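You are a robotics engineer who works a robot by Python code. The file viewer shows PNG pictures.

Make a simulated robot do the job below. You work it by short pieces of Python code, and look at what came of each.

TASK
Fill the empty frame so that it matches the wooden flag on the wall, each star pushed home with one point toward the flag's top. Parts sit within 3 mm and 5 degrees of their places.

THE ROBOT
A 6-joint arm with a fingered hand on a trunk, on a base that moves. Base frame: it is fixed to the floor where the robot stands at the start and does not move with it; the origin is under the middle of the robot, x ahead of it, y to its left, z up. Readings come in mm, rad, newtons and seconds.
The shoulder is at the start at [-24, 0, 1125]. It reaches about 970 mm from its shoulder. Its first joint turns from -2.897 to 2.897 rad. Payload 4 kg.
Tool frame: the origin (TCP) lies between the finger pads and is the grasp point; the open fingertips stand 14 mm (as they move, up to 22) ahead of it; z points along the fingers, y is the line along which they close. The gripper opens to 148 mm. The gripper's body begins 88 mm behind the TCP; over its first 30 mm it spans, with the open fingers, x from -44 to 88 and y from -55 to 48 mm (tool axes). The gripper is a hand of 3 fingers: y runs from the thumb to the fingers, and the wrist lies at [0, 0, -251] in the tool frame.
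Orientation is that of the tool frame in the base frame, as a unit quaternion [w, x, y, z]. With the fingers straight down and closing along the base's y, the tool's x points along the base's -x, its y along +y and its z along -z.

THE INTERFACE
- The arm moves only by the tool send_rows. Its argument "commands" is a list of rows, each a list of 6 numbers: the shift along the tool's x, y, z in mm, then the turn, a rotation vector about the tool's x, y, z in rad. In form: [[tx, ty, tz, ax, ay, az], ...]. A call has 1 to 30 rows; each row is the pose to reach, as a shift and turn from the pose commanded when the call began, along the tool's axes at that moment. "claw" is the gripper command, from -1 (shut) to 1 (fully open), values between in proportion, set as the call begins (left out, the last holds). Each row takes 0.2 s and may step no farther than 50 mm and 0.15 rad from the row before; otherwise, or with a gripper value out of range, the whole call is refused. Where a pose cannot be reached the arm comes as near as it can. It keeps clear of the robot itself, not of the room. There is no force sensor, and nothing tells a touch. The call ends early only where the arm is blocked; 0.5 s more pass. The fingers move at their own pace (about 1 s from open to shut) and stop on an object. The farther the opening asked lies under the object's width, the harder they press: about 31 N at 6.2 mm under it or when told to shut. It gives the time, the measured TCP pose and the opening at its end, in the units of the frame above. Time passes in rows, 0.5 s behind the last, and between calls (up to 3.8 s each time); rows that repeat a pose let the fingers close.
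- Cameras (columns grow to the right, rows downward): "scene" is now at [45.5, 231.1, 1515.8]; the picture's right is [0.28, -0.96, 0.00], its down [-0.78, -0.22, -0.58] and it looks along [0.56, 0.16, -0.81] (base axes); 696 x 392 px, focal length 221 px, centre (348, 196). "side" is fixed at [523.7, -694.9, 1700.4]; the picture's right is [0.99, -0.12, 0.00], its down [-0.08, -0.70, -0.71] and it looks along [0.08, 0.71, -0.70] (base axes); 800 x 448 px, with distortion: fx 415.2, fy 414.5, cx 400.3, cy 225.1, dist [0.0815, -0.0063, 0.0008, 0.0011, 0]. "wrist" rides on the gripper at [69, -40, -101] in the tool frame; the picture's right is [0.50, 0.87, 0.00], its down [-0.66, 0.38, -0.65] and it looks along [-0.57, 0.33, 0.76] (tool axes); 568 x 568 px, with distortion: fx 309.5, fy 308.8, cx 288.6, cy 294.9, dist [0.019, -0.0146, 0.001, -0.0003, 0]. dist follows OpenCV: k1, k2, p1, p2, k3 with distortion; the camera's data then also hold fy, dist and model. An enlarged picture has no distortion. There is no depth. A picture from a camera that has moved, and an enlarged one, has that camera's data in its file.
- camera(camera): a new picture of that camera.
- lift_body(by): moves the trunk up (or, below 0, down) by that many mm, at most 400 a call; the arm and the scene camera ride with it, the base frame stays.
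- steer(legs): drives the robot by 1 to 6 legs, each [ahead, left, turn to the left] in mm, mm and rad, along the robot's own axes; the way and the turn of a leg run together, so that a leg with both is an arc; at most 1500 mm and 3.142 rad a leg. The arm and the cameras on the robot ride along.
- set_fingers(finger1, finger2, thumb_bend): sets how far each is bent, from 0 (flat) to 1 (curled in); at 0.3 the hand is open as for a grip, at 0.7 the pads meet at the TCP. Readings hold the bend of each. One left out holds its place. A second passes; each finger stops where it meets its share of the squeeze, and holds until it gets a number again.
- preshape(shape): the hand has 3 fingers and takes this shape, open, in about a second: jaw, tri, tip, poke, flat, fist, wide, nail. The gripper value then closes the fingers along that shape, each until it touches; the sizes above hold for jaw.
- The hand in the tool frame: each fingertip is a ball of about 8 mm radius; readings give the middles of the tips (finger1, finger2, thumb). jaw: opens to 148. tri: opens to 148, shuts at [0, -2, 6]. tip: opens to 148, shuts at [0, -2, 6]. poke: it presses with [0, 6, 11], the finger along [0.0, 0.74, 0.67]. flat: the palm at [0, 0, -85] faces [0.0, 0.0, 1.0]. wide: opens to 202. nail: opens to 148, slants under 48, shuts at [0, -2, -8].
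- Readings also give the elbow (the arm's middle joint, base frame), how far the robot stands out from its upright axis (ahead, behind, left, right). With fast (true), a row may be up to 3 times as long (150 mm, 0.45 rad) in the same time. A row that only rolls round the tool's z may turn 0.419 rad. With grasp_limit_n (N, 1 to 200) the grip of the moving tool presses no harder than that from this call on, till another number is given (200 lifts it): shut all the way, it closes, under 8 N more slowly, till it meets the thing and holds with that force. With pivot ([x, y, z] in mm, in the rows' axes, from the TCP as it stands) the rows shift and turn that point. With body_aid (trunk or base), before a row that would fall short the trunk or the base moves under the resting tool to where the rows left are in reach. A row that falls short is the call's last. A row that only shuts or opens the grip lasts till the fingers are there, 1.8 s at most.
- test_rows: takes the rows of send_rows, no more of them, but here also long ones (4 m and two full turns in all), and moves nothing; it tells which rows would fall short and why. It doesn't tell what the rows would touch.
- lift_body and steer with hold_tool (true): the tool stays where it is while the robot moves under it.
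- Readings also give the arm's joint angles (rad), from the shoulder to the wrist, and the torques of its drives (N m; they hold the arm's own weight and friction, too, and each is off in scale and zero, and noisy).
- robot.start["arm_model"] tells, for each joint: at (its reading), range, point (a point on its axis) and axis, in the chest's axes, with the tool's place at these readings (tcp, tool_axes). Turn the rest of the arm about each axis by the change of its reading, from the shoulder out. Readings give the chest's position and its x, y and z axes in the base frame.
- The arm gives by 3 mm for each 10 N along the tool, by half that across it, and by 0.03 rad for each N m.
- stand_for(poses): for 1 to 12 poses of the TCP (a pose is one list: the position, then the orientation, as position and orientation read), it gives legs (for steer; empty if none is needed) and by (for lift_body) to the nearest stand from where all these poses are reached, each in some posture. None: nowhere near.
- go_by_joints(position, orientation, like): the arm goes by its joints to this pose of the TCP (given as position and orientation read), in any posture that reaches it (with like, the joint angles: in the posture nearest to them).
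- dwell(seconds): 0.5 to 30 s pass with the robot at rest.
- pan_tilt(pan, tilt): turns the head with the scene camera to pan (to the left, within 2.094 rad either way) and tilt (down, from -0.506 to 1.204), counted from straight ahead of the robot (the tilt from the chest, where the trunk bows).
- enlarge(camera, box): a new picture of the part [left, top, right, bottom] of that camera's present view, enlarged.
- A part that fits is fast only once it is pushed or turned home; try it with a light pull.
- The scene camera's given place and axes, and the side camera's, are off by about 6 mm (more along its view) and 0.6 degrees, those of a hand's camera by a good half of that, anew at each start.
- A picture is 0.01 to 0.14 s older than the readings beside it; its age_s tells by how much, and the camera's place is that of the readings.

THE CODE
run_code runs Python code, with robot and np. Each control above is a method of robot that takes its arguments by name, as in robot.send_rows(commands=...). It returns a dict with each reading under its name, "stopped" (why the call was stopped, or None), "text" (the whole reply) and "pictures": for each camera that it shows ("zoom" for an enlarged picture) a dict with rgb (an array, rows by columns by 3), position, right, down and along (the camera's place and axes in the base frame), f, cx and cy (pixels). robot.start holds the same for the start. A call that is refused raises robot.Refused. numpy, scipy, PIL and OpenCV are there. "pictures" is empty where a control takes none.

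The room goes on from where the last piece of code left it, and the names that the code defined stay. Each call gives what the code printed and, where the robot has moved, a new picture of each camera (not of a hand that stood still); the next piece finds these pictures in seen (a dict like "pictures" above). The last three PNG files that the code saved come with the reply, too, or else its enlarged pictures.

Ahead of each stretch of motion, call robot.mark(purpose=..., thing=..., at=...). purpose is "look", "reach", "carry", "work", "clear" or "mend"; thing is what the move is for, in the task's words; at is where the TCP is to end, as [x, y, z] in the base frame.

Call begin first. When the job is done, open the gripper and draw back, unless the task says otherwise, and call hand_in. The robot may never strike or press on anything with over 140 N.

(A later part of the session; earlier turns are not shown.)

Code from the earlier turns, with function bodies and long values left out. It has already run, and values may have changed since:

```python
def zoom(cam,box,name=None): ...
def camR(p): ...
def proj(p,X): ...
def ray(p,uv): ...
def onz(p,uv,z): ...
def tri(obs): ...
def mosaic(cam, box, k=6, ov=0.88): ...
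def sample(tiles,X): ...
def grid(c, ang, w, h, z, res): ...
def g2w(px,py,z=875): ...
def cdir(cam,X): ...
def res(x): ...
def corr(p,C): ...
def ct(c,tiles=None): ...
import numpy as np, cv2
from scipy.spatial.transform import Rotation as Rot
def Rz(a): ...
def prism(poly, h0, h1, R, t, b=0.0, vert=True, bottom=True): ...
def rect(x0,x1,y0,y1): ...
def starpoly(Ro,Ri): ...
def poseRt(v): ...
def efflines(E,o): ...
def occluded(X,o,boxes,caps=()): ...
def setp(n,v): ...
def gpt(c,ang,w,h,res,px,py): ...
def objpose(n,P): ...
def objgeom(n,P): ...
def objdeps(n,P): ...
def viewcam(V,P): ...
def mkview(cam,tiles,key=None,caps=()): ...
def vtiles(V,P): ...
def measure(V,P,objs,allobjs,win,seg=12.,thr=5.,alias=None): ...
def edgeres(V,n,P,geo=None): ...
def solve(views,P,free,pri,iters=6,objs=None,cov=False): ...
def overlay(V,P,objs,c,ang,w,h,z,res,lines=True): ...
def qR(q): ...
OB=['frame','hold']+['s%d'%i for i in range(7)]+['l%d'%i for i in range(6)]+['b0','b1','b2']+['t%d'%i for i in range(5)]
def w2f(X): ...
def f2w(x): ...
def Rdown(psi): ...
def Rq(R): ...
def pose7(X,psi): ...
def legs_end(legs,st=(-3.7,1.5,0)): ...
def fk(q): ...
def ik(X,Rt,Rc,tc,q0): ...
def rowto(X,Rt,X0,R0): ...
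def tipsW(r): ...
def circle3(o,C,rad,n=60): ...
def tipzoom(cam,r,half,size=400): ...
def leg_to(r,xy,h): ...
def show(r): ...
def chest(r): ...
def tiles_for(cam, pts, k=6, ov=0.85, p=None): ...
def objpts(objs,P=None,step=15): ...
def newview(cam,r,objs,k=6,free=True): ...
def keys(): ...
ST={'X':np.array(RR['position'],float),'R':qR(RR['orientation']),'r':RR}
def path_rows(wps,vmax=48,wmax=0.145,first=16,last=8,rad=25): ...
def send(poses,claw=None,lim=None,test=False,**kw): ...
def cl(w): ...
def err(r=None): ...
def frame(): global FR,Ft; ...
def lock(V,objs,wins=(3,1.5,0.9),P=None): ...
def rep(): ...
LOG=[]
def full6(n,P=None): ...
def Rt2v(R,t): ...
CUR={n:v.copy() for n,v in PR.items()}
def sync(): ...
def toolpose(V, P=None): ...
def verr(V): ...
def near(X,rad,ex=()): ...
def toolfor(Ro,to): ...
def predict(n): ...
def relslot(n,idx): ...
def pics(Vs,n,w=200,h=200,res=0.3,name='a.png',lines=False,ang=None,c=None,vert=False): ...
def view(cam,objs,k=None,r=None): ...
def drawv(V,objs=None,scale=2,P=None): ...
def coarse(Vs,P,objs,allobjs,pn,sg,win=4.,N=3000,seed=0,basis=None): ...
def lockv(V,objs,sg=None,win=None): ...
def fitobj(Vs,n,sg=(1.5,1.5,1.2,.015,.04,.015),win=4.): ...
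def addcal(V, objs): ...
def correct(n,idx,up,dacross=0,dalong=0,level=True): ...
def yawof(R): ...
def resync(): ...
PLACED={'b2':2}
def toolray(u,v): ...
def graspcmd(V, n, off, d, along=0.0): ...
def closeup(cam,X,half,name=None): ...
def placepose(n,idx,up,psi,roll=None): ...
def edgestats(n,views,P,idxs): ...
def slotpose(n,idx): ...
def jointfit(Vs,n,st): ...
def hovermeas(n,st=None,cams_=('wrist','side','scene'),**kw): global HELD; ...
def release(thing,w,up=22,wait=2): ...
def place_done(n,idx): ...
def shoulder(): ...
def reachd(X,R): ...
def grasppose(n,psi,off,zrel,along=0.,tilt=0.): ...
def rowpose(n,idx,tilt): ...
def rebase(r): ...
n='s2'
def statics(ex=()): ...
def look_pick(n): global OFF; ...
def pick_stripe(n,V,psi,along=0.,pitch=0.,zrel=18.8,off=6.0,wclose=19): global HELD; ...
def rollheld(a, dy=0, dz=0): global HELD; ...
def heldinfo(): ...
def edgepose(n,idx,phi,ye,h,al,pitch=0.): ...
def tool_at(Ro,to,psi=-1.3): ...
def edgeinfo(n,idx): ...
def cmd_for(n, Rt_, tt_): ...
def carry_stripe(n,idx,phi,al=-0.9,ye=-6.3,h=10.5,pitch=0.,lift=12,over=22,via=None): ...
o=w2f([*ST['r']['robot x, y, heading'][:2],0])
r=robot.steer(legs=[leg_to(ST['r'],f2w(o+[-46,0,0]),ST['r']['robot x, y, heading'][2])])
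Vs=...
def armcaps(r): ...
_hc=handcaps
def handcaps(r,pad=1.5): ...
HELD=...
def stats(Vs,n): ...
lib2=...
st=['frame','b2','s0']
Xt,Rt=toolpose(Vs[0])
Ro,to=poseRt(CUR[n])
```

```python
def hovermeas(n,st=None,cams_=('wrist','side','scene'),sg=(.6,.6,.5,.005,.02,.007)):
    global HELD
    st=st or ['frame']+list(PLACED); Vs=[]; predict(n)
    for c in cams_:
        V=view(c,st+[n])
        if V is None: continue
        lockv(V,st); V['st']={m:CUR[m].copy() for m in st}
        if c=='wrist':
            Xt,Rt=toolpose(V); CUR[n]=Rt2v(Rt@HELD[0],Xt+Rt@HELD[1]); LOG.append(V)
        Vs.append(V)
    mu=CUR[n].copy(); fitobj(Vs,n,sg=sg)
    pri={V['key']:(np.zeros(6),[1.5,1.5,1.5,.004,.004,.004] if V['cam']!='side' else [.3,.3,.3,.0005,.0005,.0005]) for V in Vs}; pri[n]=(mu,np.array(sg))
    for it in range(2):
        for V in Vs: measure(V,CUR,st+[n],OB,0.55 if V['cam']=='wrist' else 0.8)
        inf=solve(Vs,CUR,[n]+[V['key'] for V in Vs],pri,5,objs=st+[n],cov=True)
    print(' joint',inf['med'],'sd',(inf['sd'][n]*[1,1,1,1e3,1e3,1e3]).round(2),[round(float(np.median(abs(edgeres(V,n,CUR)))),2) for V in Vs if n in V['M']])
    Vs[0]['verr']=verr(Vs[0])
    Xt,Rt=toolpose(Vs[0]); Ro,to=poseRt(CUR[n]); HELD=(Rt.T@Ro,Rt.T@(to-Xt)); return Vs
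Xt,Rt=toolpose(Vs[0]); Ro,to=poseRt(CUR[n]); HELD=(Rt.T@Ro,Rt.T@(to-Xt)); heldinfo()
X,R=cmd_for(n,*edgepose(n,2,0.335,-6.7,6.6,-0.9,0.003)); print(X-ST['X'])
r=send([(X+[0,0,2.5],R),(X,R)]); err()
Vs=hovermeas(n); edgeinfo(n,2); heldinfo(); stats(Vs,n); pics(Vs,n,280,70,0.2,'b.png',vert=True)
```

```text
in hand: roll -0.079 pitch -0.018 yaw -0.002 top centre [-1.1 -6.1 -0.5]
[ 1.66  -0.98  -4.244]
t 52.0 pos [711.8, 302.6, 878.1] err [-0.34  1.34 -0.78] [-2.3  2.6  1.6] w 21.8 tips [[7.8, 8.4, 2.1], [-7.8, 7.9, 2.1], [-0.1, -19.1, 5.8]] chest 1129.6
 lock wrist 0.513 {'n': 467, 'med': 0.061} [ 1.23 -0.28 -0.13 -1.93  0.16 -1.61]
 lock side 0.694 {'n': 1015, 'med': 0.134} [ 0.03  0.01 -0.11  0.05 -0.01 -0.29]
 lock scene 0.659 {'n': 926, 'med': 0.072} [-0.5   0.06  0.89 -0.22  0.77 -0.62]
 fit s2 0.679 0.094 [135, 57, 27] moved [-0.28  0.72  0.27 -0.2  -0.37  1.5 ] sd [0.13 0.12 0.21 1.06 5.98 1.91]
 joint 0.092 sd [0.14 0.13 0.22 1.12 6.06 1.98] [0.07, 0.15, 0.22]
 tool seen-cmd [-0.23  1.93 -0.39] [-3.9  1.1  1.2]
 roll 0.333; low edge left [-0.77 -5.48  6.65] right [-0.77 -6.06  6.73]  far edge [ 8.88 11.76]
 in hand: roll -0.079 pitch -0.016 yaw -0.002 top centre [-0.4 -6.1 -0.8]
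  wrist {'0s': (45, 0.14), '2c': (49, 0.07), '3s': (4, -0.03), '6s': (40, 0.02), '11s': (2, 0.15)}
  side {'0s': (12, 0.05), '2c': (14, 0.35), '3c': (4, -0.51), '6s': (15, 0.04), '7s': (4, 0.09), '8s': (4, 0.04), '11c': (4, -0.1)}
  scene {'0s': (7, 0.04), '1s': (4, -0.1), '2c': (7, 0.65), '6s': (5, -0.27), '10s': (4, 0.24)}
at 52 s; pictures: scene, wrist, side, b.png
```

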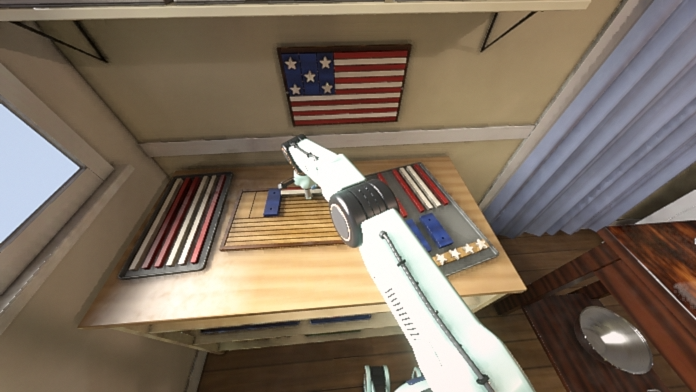

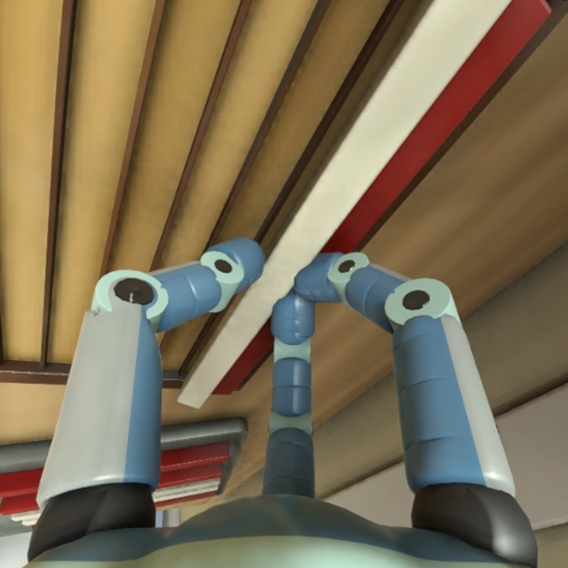

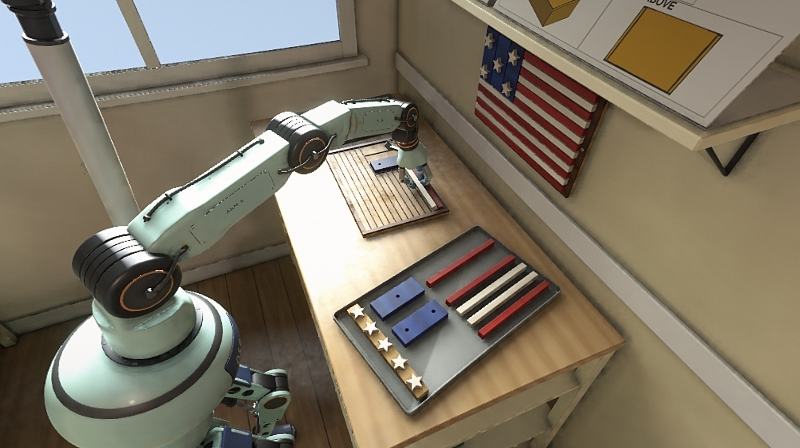

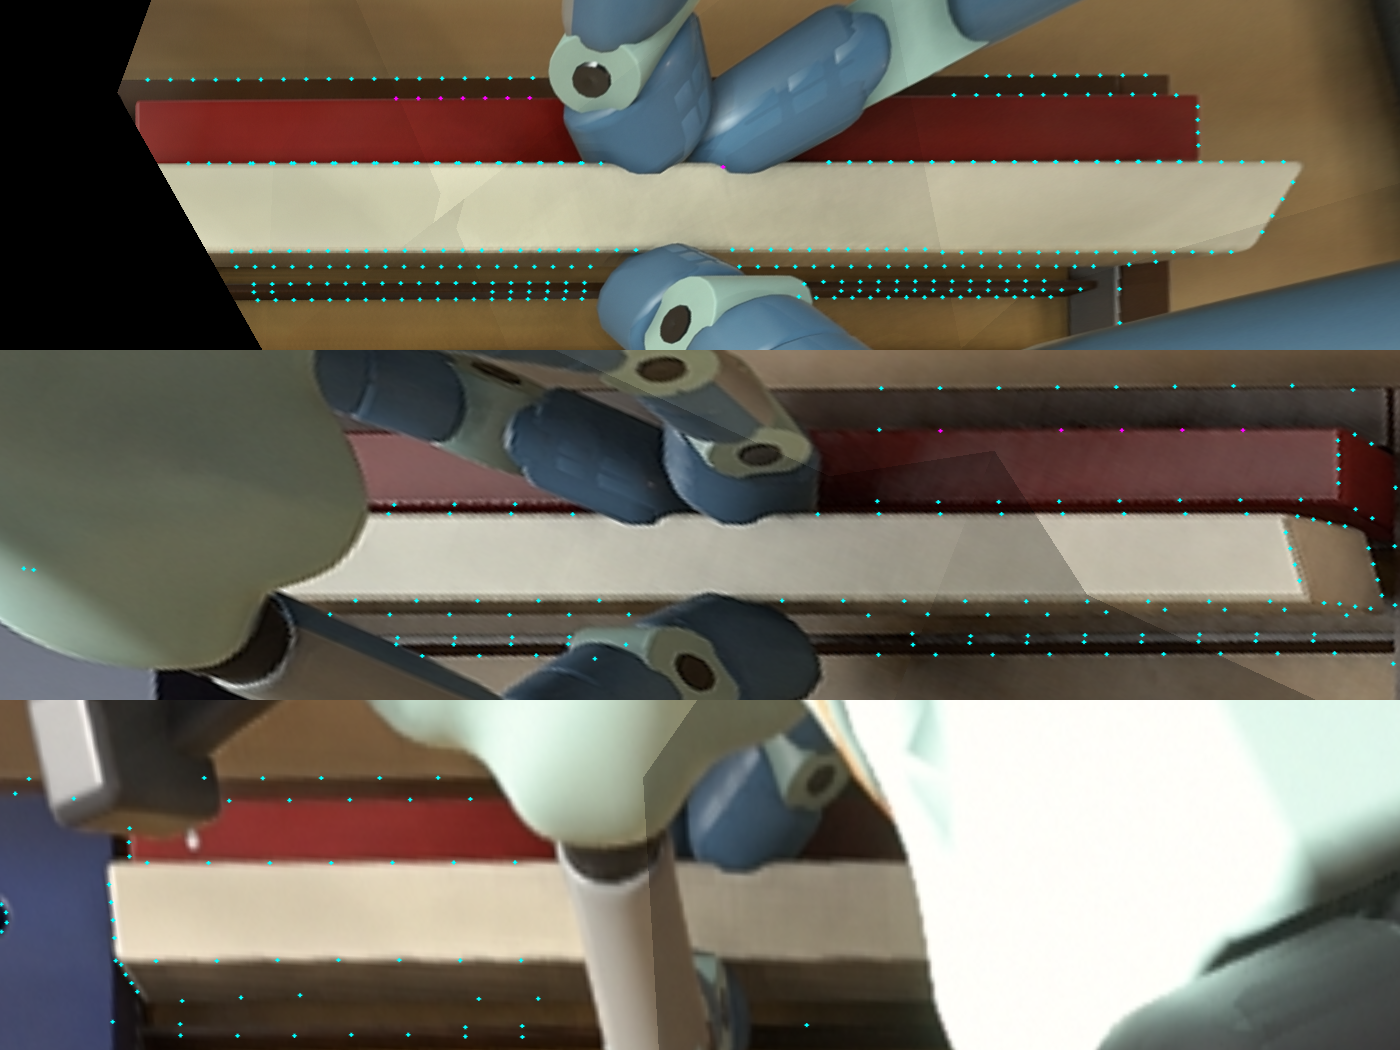

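```python
def seat(n,idx,seq):
    rows=[cmd_for(n,*edgepose(n,idx,*s)) for s in seq]; r=send(rows); err()
seat(n,2,[(0.36,-6.9,5.6,0.25),(0.36,-7.2,2.9,0.25),(0.36,-8.3,2.9,0.15)])
Vs=hovermeas(n); edgeinfo(n,2); heldinfo(); stats(Vs,n); closeup('side',f2w([200,95,12]),12,'a.png'); closeup('side',tipsW(ST['r']).mean(0),12,'b.png');
```

```text
t 52.8 pos [709.6, 299.4, 874.6] err [ 0.18 -0.16 -0.67] [ 1.1  2.4 -2.7] w 21.8 tips [[7.8, 8.4, 2.1], [-7.1, 7.4, 2.9], [-0.6, -18.9, 5.1]] chest 1129.7
 lock wrist 0.397 {'n': 412, 'med': 0.07} [-0.27 -0.78 -0.19 -2.04 -1.38 -2.46]
 lock side 0.7 {'n': 1021, 'med': 0.135} [ 0.01  0.02 -0.1   0.05 -0.   -0.28]
 lock scene 0.62 {'n': 943, 'med': 0.076} [-0.81  0.34  1.09  0.13  0.97 -0.55]
 fit s2 0.672 0.132 [120, 46, 23] moved [-0.17  1.07  0.08  9.3   9.59 -1.22] sd [0.15 0.14 0.22 1.23 6.3  2.12]
 joint 0.099 sd [0.15 0.15 0.23 1.28 6.29 2.16] [0.09, 0.24, 0.2]
 tool seen-cmd [0.13 1.86 0.56] [-5.6 -0.7 -1.3]
 roll 0.350; low edge left [ 0.07 -8.78  4.02] right [ 0.07 -6.86  3.74]  far edge [6.74 9.19]
 in hand: roll -0.068 pitch -0.022 yaw -0.011 top centre [-0.1 -5.7 -0.7]
  wrist {'0s': (44, 0.03), '2c': (35, 0.17), '3s': (4, -0.01), '6s': (32, 0.1), '11s': (4, 0.21)}
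  side {'0s': (11, 0.23), '2c': (15, 0.18), '3c': (4, -0.31), '6s': (8, -0.15), '7s': (1, 0.32), '8s': (4, 0.33), '11c': (3, -0.18)}
  scene {'0s': (7, 0.13), '1s': (4, 0.05), '2c': (7, 0.69), '6s': (1, 0.42), '10s': (4, 0.22)}
at 53 s; pictures: scene, wrist, side, a.png, b.png
```

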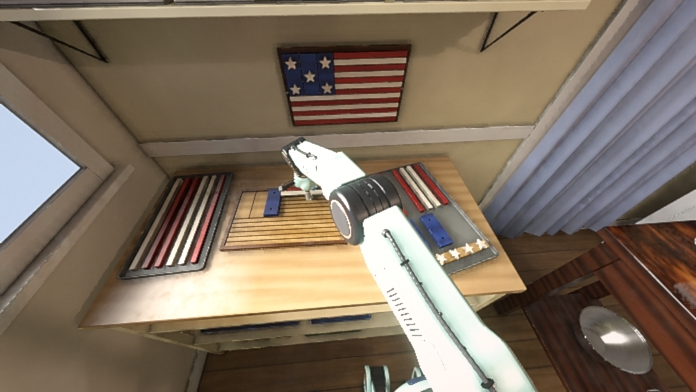

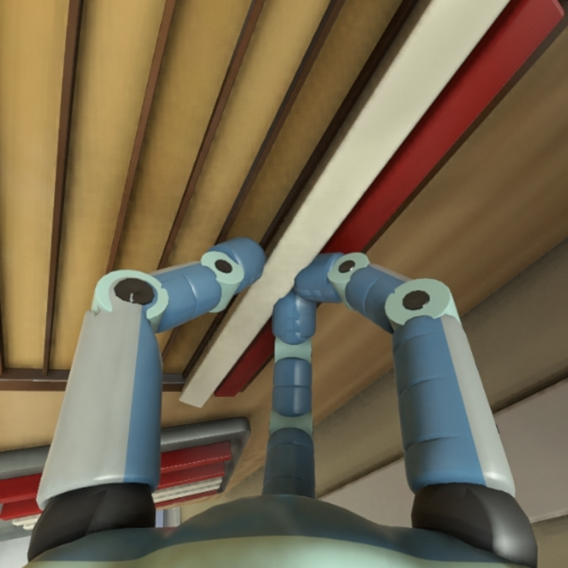

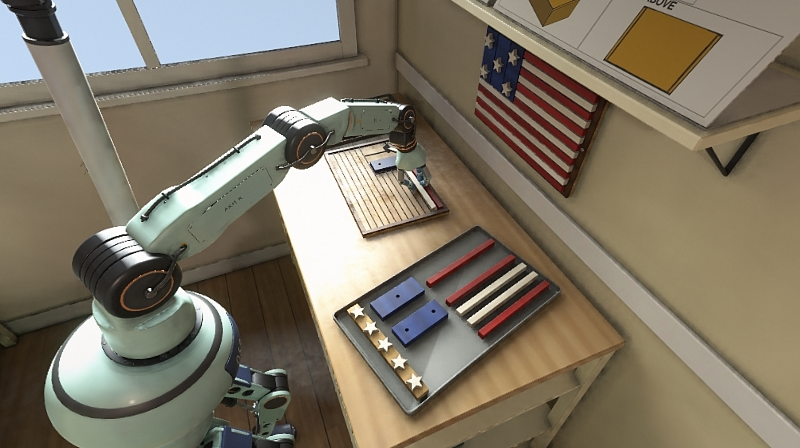

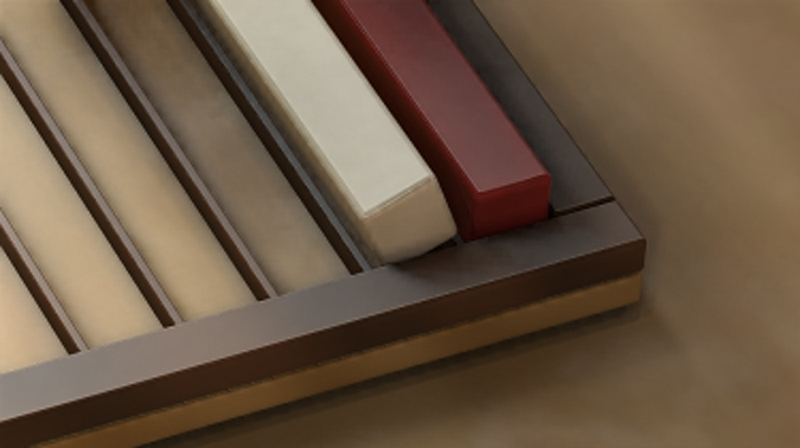

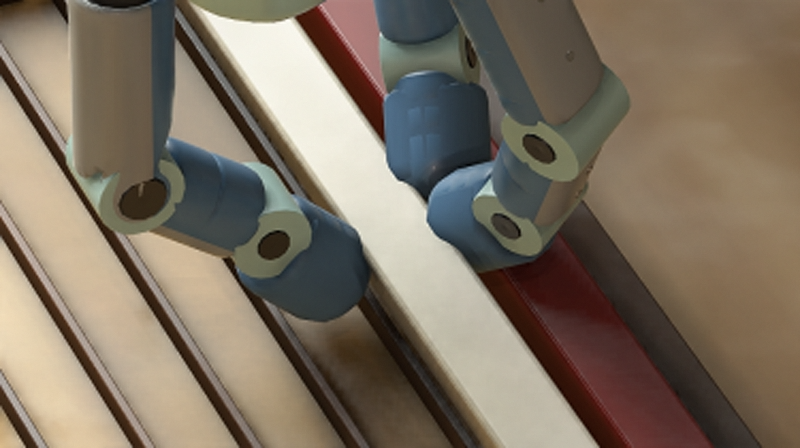

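```python
Rs,ts=slotpose(n,2)
r=send([(ST['X']+Rs@[0,-0.9,-0.5],Rz(-0.008)@ST['R'])]); err()
Vs=hovermeas(n); edgeinfo(n,2); heldinfo()
release('white stripe',30,wait=3)
def check(n,idx,cams_=('wrist','side','scene'),show_=True):
    Rs,ts=slotpose(n,idx); Ro,to=poseRt(CUR[n])
    if (Rs.T@Ro)[0,0]<0: Rs=Rs@Rz(np.pi)
    CUR[n]=Rt2v(Rs,ts); st=['frame']+[m for m in PLACED if m!=n]; Vs=[view(c,st+[n]) for c in cams_]; Vs=[V for V in Vs if V]
    for V in Vs: lockv(V,st)
    fitobj(Vs,n,sg=(.6,.6,.8,.004,.03,.006)); relslot(n,idx)
    if show_: pics(Vs,n,{'s':280,'l':440,'b':200}[n[0]],70 if n[0]!='b' else 160,{'s':0.2,'l':0.3,'b':0.3}[n[0]],'b.png',vert=n[0]!='b')
    return Vs
Vs=check(n,2); closeup('side',f2w([200,95,12]),12,'a.png');
```

```text
t 53.5 pos [707.9, 300.4, 875.0] err [-0.65  1.08  0.23] [1.1 2.4 5.3] w 21.4 tips [[7.1, 10.0, 1.9], [-7.3, 8.9, 2.4], [0.6, -18.7, 4.4]] chest 1129.6
 lock wrist 0.416 {'n': 413, 'med': 0.079} [-0.07 -1.59 -0.39 -1.93 -1.43 -2.08]
 lock side 0.703 {'n': 1029, 'med': 0.133} [ 0.01 -0.   -0.06  0.03  0.   -0.27]
 lock scene 0.626 {'n': 935, 'med': 0.071} [-0.1  -0.43  0.8  -0.78  0.44 -0.58]
 fit s2 0.757 0.119 [130, 46, 26] moved [ 0.47  0.17  0.25  1.66 -5.58 -2.68] sd [0.13 0.14 0.21 1.1  5.77 2.05]
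 joint 0.097 sd [0.14 0.15 0.22 1.14 5.82 2.09] [0.1, 0.13, 0.29]
 tool seen-cmd [0.03 1.47 0.76] [-5.4 -1.6  6.5]
 roll 0.355; low edge left [ 0.07 -9.69  4.34] right [ 0.06 -7.22  3.52]  far edge [6.08 9.31]
 in hand: roll -0.072 pitch -0.025 yaw -0.013 top centre [ 0.2 -5.3 -1. ]
t 55.6 pos [707.2, 299.7, 896.1] err [-1.35  0.38 -0.67] [-2.9  0.4  4.7] w 30.1 tips [[17.0, 11.3, 4.9], [-18.1, 11.2, 5.1], [-0.5, -22.7, 5.7]] chest 1129.6
 lock wrist 0.51 {'n': 528, 'med': 0.07} [-0.08 -0.44 -1.44  1.19  0.13 -2.83]
 lock side 0.684 {'n': 1065, 'med': 0.136} [-0.02 -0.01 -0.03  0.02  0.02 -0.29]
 lock scene 0.642 {'n': 979, 'med': 0.074} [-0.19  0.21  0.87 -0.12  0.41 -0.52]
 fit s2 0.328 0.054 [46, 26, 14] moved [ -1.26  -0.21   0.33   0.27 -59.53  -0.19] sd [ 0.28  0.18  0.23  1.35 24.2   1.8 ]
 in slot axes: along,across,up [-0.13 -1.27  0.33] roll,pitch,yaw mrad [59.5  0.2  0.3]
at 56 s; pictures: scene, wrist, side, b.png, a.png
```

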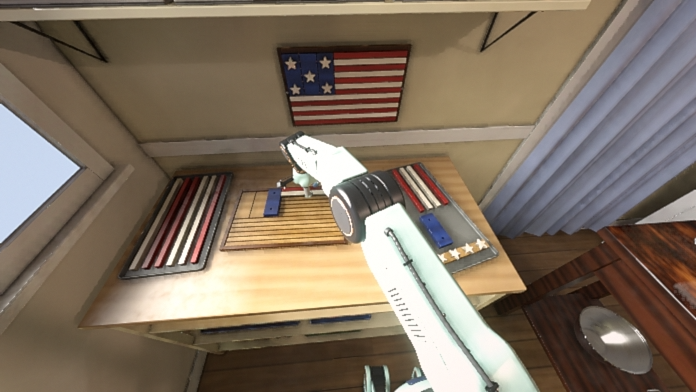

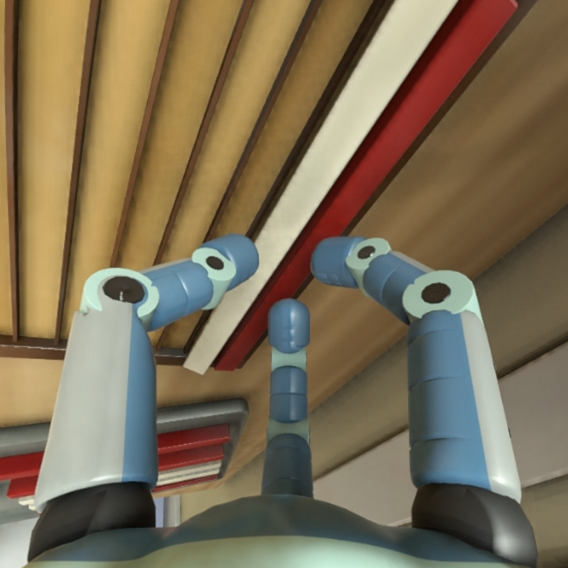

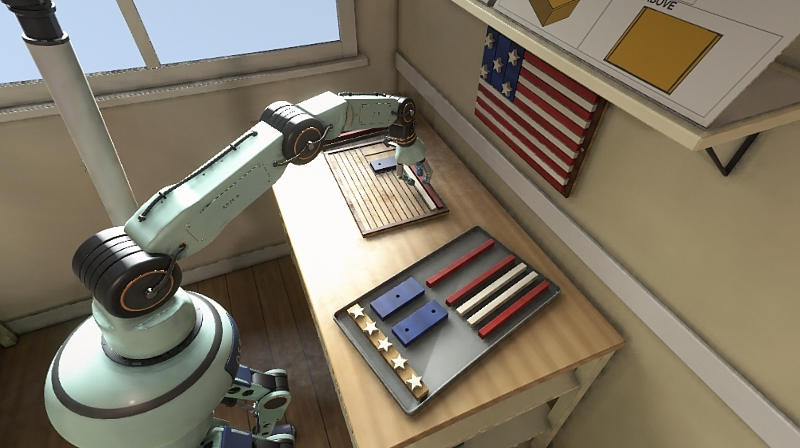

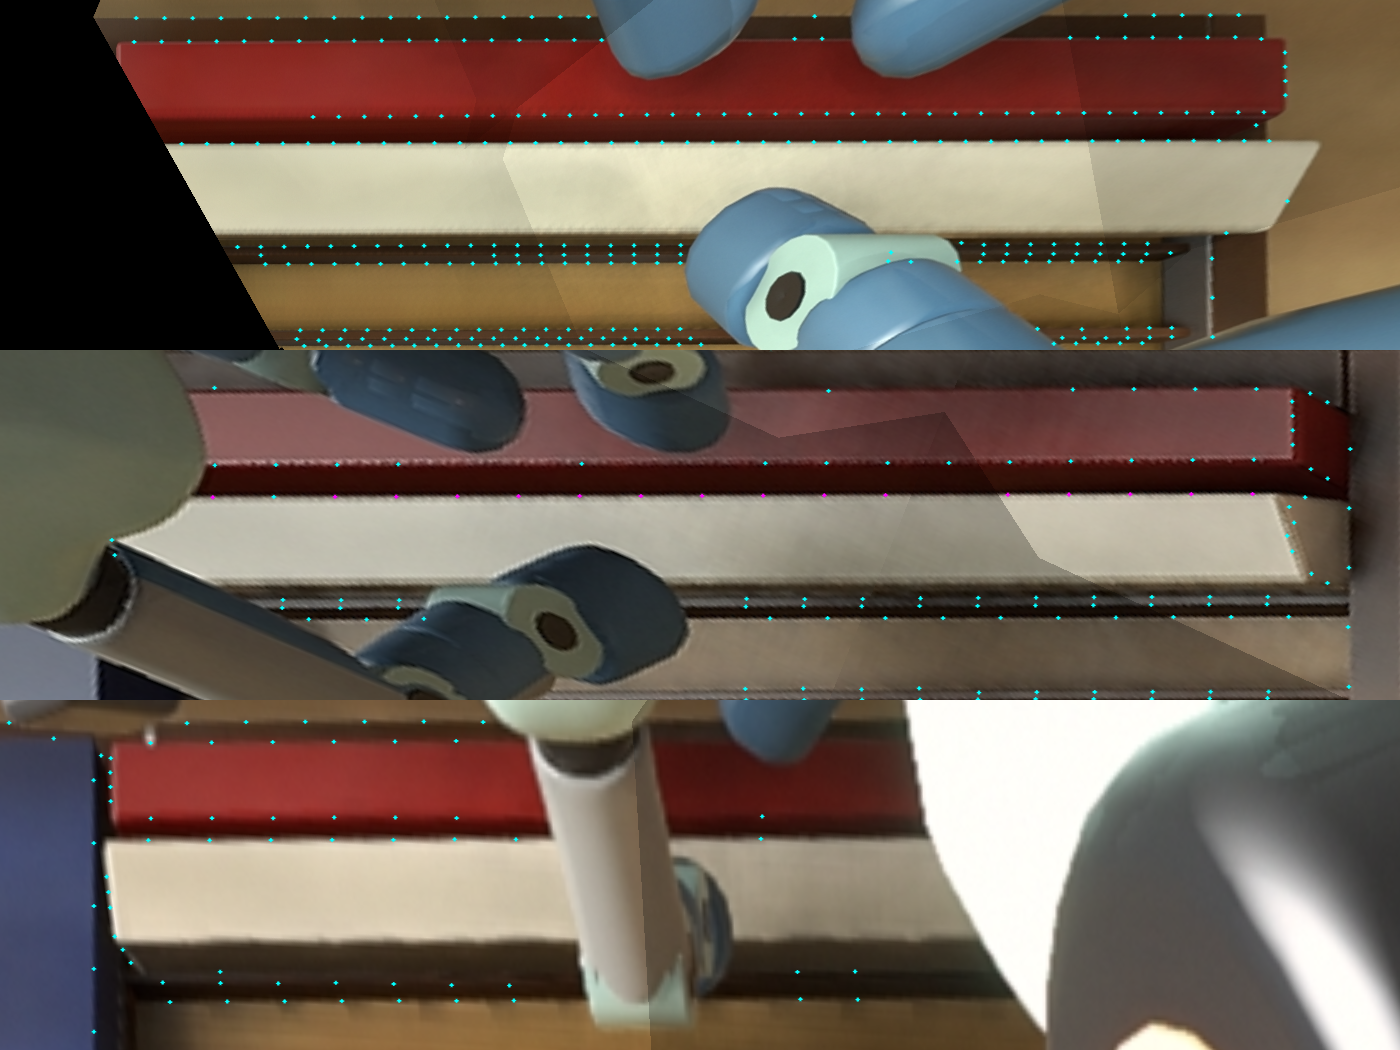

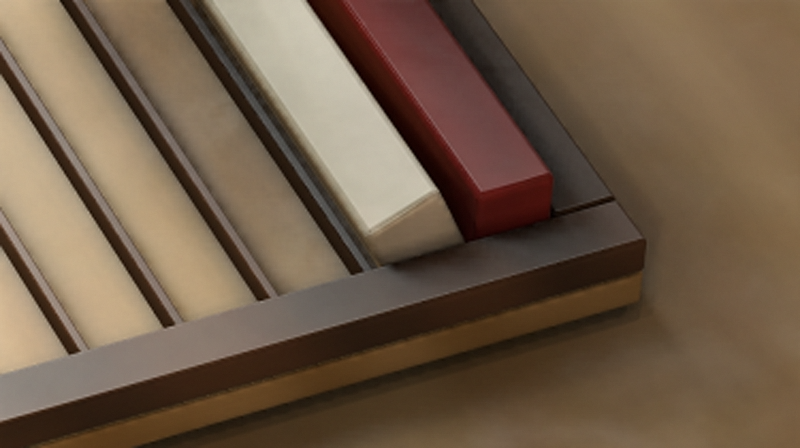

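```python
Ro,to=edgepose(n,2,0.30,-6.0,0,0); CUR[n]=Rt2v(Ro,to)
fitobj(Vs,n,sg=(1,1,.5,.005,.03,.004)); edgeinfo(n,2); stats(Vs,n)
fitobj(Vs,'s0',sg=(.5,.5,.2,.003,.01,.002)); relslot('s0',1)
pics(Vs,n,280,70,0.2,'b.png',vert=True)
```

```text
fit s2 0.597 0.163 [95, 50, 23] moved [ 0.75  0.3   0.57  1.56 93.34  2.59] sd [0.12 0.14 0.18 0.92 6.86 1.78]
 roll 0.393; low edge left [-0.08 -5.19  0.19] right [-0.08 -4.71 -0.41]  far edge [9.37 5.83]
  wrist {'0c': (33, 0.38), '1s': (4, -0.04), '2s': (45, 0.16), '4s': (10, 0.0), '9s': (3, 0.06)}
  side {'0c': (14, 0.54), '1c': (4, -0.11), '2s': (18, -0.03), '3s': (1, 0.53), '4s': (7, 0.05), '9c': (2, -0.0), '10s': (4, 0.15)}
  scene {'0c': (7, 0.77), '2s': (8, 0.03), '3s': (4, -0.12), '8s': (4, 0.02)}
 fit s0 0.517 0.074 [76, 32, 17] moved [-0.17 -0.05 -0.03  0.98 -3.06 -0.09] sd [0.17 0.15 0.14 1.28 7.9  1.3 ]
 in slot axes: along,across,up [ 0.   -0.17 -0.03] roll,pitch,yaw mrad [3.1 0.1 1. ]
at 56 s; pictures: b.png
```

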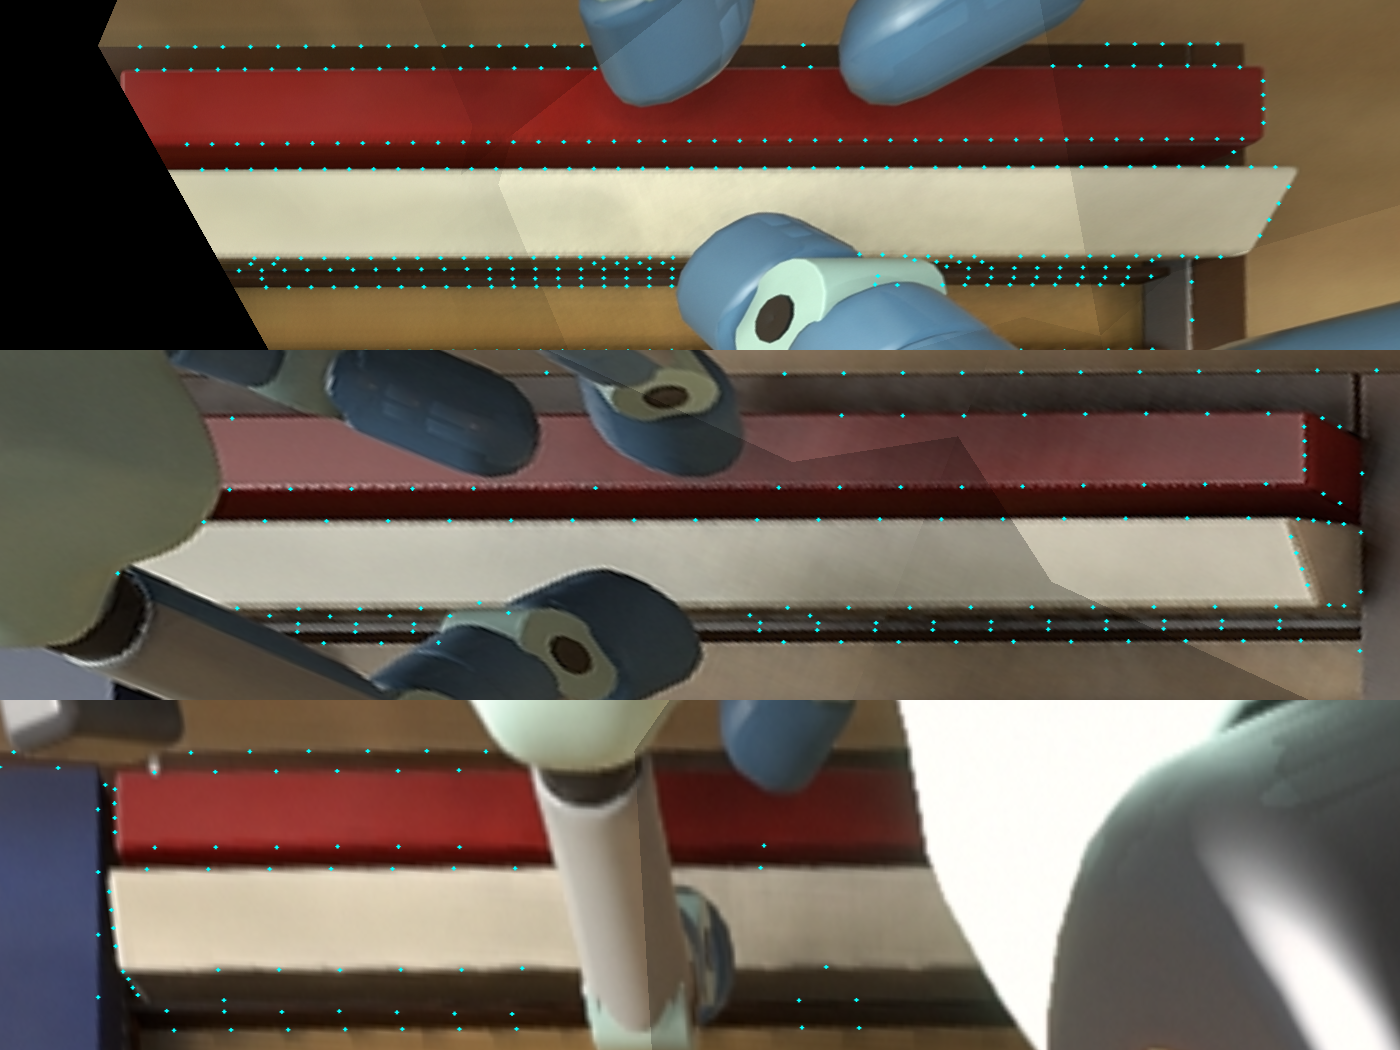

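```python
def bend(rho): return 0.3+(82-rho)/185
Rs,ts=slotpose(n,2); th=0.55
Rg=Rdown(-1.2985)@Rot.from_rotvec([-th,0,0]).as_matrix(); Rg=Rz(CUR['frame'][3]+1.2985)@Rg
G=ts+Rs@[0,7.4,27.5]-Rg@[0,8,5.7]
e,a=verr(Vs[0]); Gc=G-e; Rc=Rot.from_rotvec(-0.5*a).as_matrix()@Rg
robot.mark(purpose='mend',thing='white stripe',at=Gc.tolist())
ps_=path_rows([(Gc+Rs@[0,-3,12],Rc),(Gc,None)],first=20,last=5,rad=6); print(len(ps_),send(ps_,test=True).split('\n')[0])
r=send(ps_); err()
closeup('side',tipsW(ST['r']).mean(0),12,'a.png')
Ro,to=poseRt(CUR[n]); HELD=(Rg.T@Ro,Rg.T@(to-G))
Vs=hovermeas(n); edgeinfo(n,2); heldinfo()
Xt,Rt=toolpose(Vs[0]); print([(Rs.T@(Xt+Rt@np.array(t)-ts)).round(1) for t in r['fingertips']])
```

```text
tool seen-cmd [-0.18  1.34 -0.53] [-4.4  2.5  7.1]
6 every row is in reach
t 57.3 pos [707.5, 298.9, 880.3] err [-0.89 -0.79  0.07] [-1.8 -1.   2.3] w 30.5 tips [[19.4, 10.5, 5.3], [-19.0, 10.9, 5.1], [-0.5, -22.7, 5.7]] chest 1129.6
 lock wrist 0.467 {'n': 440, 'med': 0.071} [-1.38 -0.15 -1.24 -1.34  3.16  1.99]
 lock side 0.707 {'n': 978, 'med': 0.137} [-0.01 -0.01 -0.01  0.02  0.03 -0.34]
 lock scene 0.643 {'n': 943, 'med': 0.074} [-0.05 -0.3   0.79 -0.71  0.24 -0.61]
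 fit s2 0.618 0.081 [90, 40, 14] moved [-0.4   0.54 -0.37  0.81 14.76 -0.34] sd [0.15 0.15 0.16 1.2  8.45 1.54]
 joint 0.09 sd [0.16 0.16 0.17 1.24 8.47 1.66] [0.03, 0.16, 0.29]
 tool seen-cmd [ 0.14  0.82 -0.16] [-0.3 -5.2  3.5]
 roll 0.415; low edge left [ 0.02 -5.08  0.01] right [ 0.02 -4.4  -0.54]  far edge [9.44 5.98]
 in hand: roll 0.142 pitch -0.003 yaw -0.001 top centre [ 0.5 -7.1  6.4]
[array([-18.8,   9.5,  29.6]), array([19.6,  9.7, 30. ]), array([  1.1, -18.5,  11.7])]
at 57 s; pictures: scene, wrist, side, a.png
```

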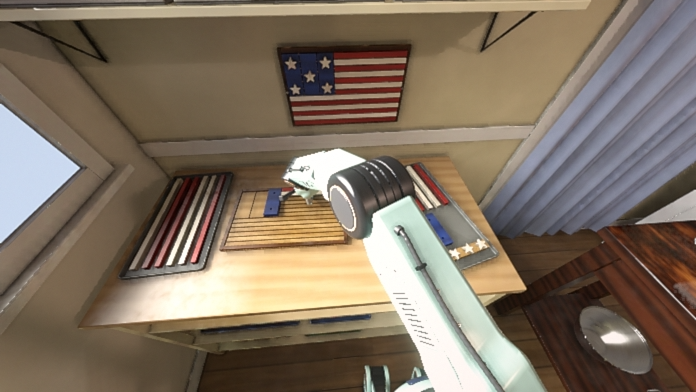

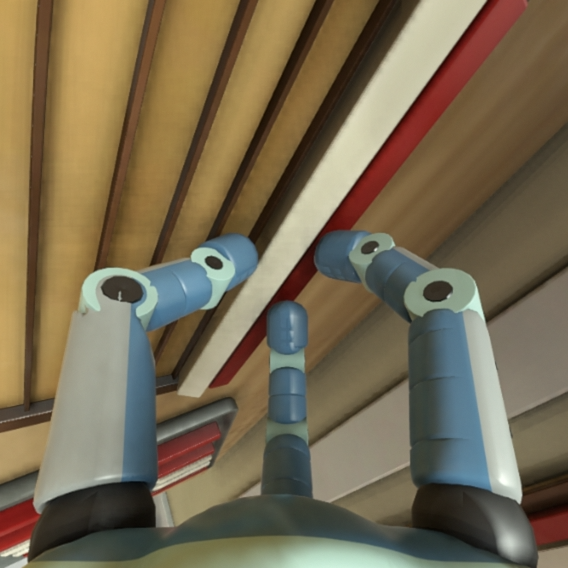

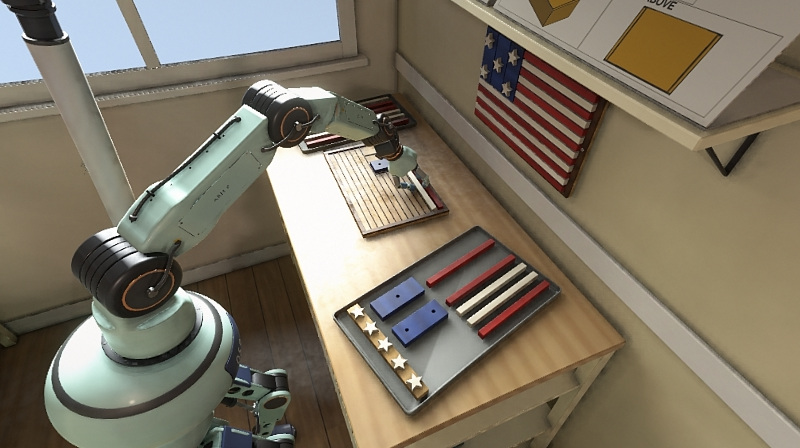

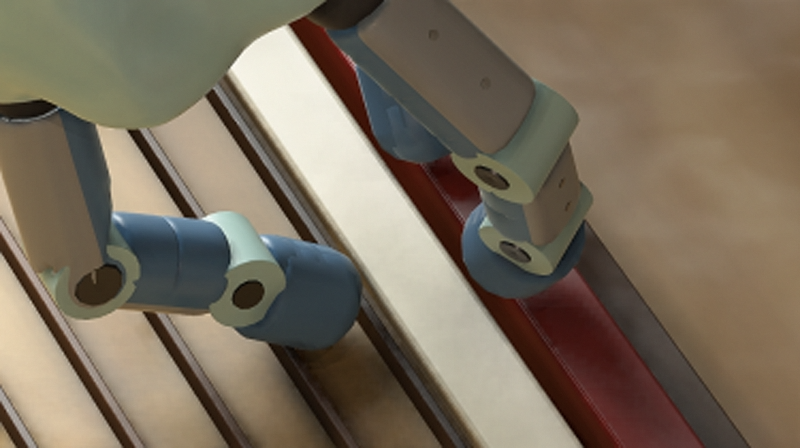

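```python
r=send([(ST['X']+ST['R']@[0,0,1.0],ST['R'])]); HELD=(HELD[0],HELD[1]-[0,0,1.0])
r=robot.set_fingers(finger1=bend(15),finger2=bend(15),thumb_bend=0.7); ST['r']=r; err(); print(r['bend'])
Vs=hovermeas(n,sg=(.8,.8,.8,.005,.05,.007)); edgeinfo(n,2); heldinfo()
Xt,Rt=toolpose(Vs[0]); print([(Rs.T@(Xt+Rt@np.array(t)-ts)).round(1) for t in r['fingertips']])
closeup('side',tipsW(ST['r']).mean(0),12,'a.png');
```

```text
t 58.9 pos [706.4, 300.3, 880.2] err [-2.49  0.47  0.83] [-2.6  2.1  3.6] w 13.7 tips [[12.7, 8.7, 6.4], [-12.9, 8.4, 6.7], [-0.1, -17.8, 9.7]] chest 1129.6
[0.66, 0.66, 0.69]
 lock wrist 0.402 {'n': 348, 'med': 0.058} [-1.23  0.64  0.52 -1.01  2.02  1.2 ]
 lock side 0.688 {'n': 971, 'med': 0.135} [ 0.   -0.01 -0.06  0.01  0.03 -0.36]
 lock scene 0.64 {'n': 940, 'med': 0.071} [-0.02 -0.37  0.9  -0.73  0.27 -0.59]
 fit s2 0.53 0.067 [122, 43, 17] moved [  3.     0.95  -0.39   1.15 -86.78   0.75] sd [0.15 0.14 0.15 1.3  7.19 1.51]
 joint 0.086 sd [0.16 0.16 0.17 1.35 7.29 1.63] [0.05, 0.19, 0.15]
 tool seen-cmd [-1.38  0.44  1.27] [-2.2 -2.6  3.1]
 roll 0.324; low edge left [-0.02 -3.88  1.61] right [-0.02 -3.08  1.15]  far edge [11.21  6.32]
 in hand: roll 0.229 pitch -0.005 yaw -0.002 top centre [ 0.5 -3.1  7.7]
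[array([-12.1,   7.5,  28.3]), array([13.5,  7.4, 27.9]), array([  0.7, -13.3,  11.5])]
at 59 s; pictures: scene, wrist, side, a.png
```

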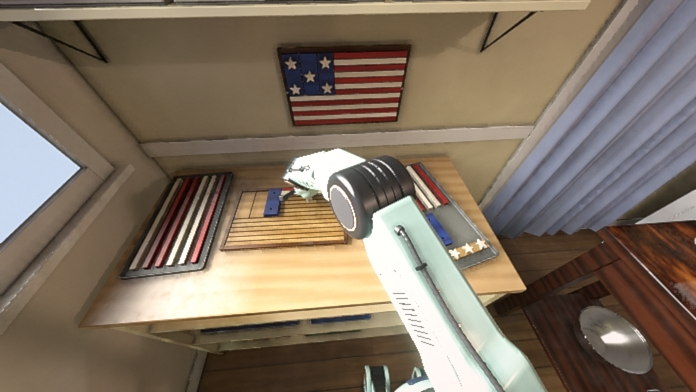

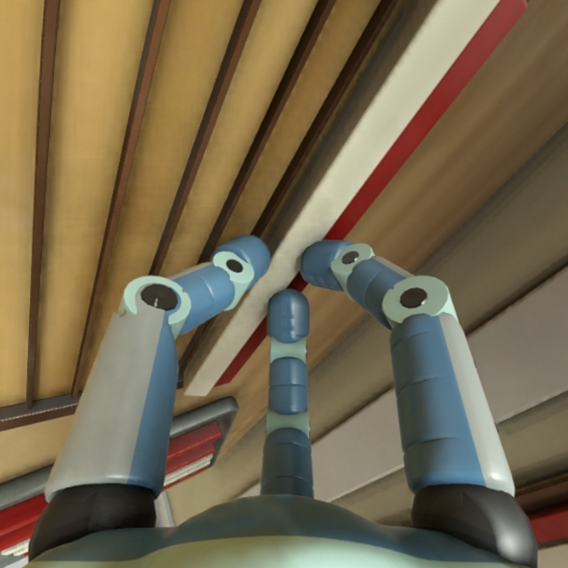

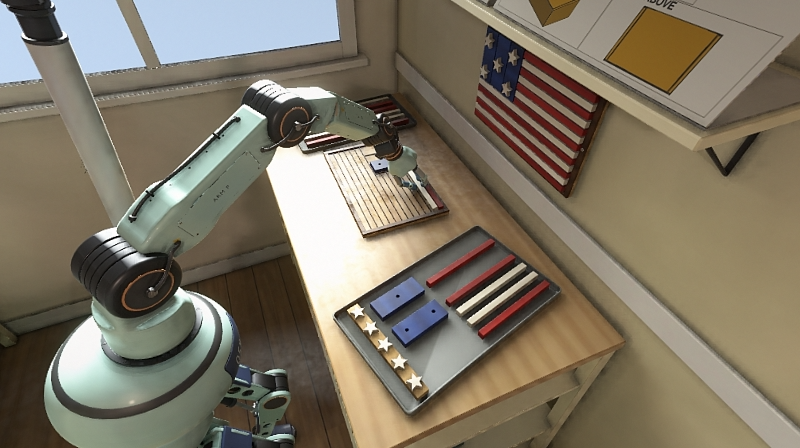

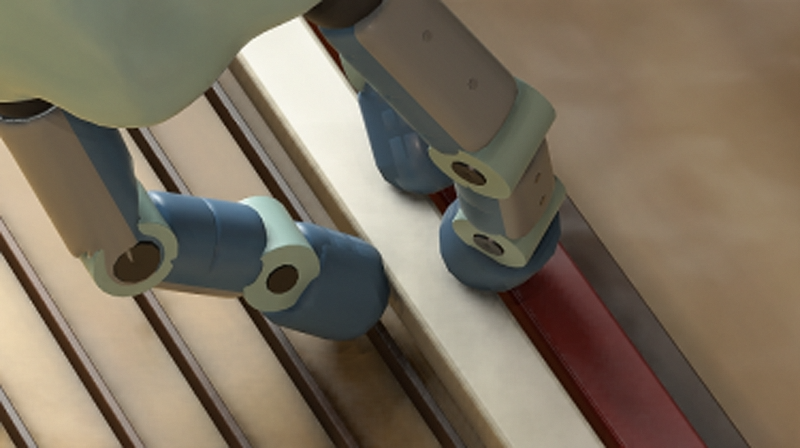

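```python
seat(n,2,[(0.31,-5.8,0.9,0.0),(0.30,-8.0,0.3,0.0)])
Vs=hovermeas(n,sg=(1,1,.8,.005,.05,.007)); edgeinfo(n,2); heldinfo()
closeup('side',f2w([200,95,12]),12,'a.png');
```

```text
t 59.8 pos [704.3, 298.7, 878.9] err [-0.84 -0.11  0.65] [ 4.3 -6.1  5.6] w 13.7 tips [[12.6, 11.3, 6.5], [-13.1, 11.0, 5.9], [0.4, -13.0, 8.7]] chest 1129.6
 lock wrist 0.403 {'n': 341, 'med': 0.053} [-1.38 -0.07 -0.57 -0.78  2.19  1.26]
 lock side 0.698 {'n': 964, 'med': 0.134} [ 0.   -0.   -0.06  0.01  0.03 -0.35]
 lock scene 0.628 {'n': 944, 'med': 0.074} [ 0.12 -0.15  1.04 -0.47  0.06 -0.49]
 fit s2 0.639 0.053 [122, 38, 17] moved [ 2.05  0.8   1.66 -1.32 -7.68 -2.53] sd [0.14 0.14 0.15 1.27 7.43 1.43]
 joint 0.084 sd [0.15 0.16 0.17 1.3  7.47 1.56] [0.03, 0.17, 0.09]
 tool seen-cmd [0.32 1.01 0.72] [ 3.2 -9.1  5.7]
 roll 0.300; low edge left [-0.12 -3.86  1.46] right [-0.12 -3.68  1.23]  far edge [11.04  5.93]
 in hand: roll 0.237 pitch -0.002 yaw -0.001 top centre [ 0.5 -0.2  7.6]
at 60 s; pictures: scene, wrist, side, a.png
```

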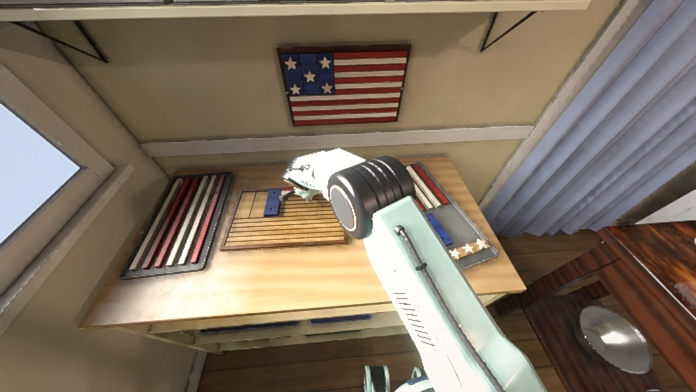

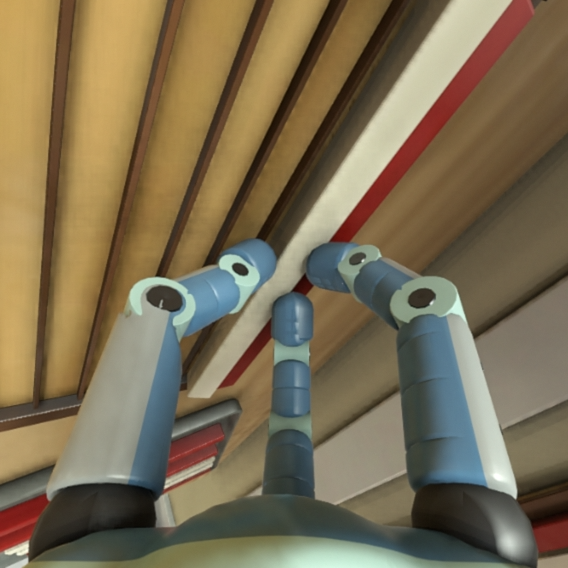

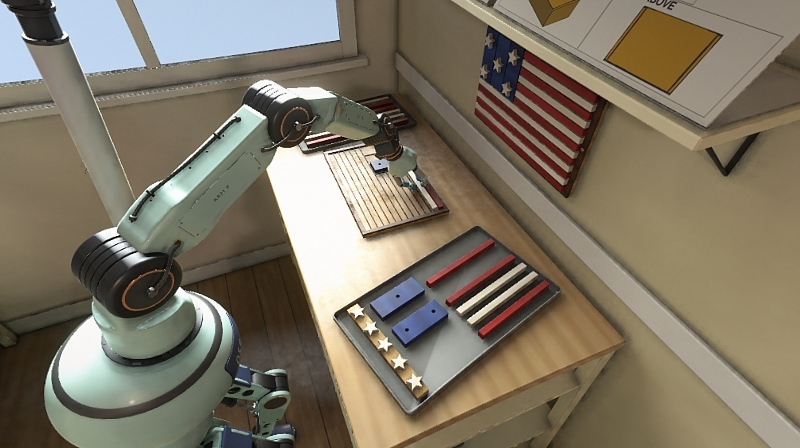

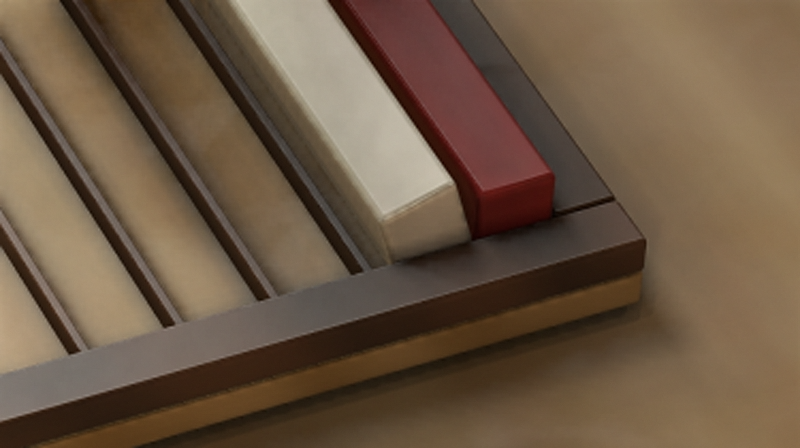

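```python
seat(n,2,[(0.345,-6.2,1.3,0.0),(0.33,-8.6,0.8,0.0)])
Vs=hovermeas(n,sg=(1.5,1.5,1,.005,.05,.007)); edgeinfo(n,2); heldinfo()
closeup('side',f2w([200,95,12]),12,'a.png');
```

```text
t 60.6 pos [700.1, 298.2, 877.4] err [ 0.31  0.99 -0.23] [ 3.3 -4.4  2.7] w 13.9 tips [[14.4, 10.8, 5.6], [-13.1, 11.0, 5.9], [0.4, -13.0, 8.7]] chest 1129.6
 lock wrist 0.39 {'n': 350, 'med': 0.076} [-0.46 -0.94  0.08 -3.41  1.58 -0.15]
 lock side 0.699 {'n': 959, 'med': 0.134} [-0.01  0.   -0.08  0.02  0.04 -0.38]
 lock scene 0.648 {'n': 915, 'med': 0.071} [ 0.15 -0.27  0.94 -0.69  0.06 -0.49]
 fit s2 0.724 0.091 [88, 31, 12] moved [ 1.29 -0.5  -0.37  5.87 24.42 -1.77] sd [ 0.26  0.18  0.16  1.65 12.35  1.65]
 joint 0.087 sd [ 0.27  0.19  0.18  1.71 12.5   1.76] [0.06, 0.17, 0.15]
 tool seen-cmd [1.03 2.79 0.23] [ 2.6 -8.   0.5]
 roll 0.352; low edge left [-0.59 -6.4  -0.42] right [-0.59 -6.19 -0.07]  far edge [8.26 5.1 ]
 in hand: roll 0.213 pitch -0.004 yaw -0.007 top centre [-0.3  0.1  8.4]
at 61 s; pictures: scene, wrist, side, a.png
```

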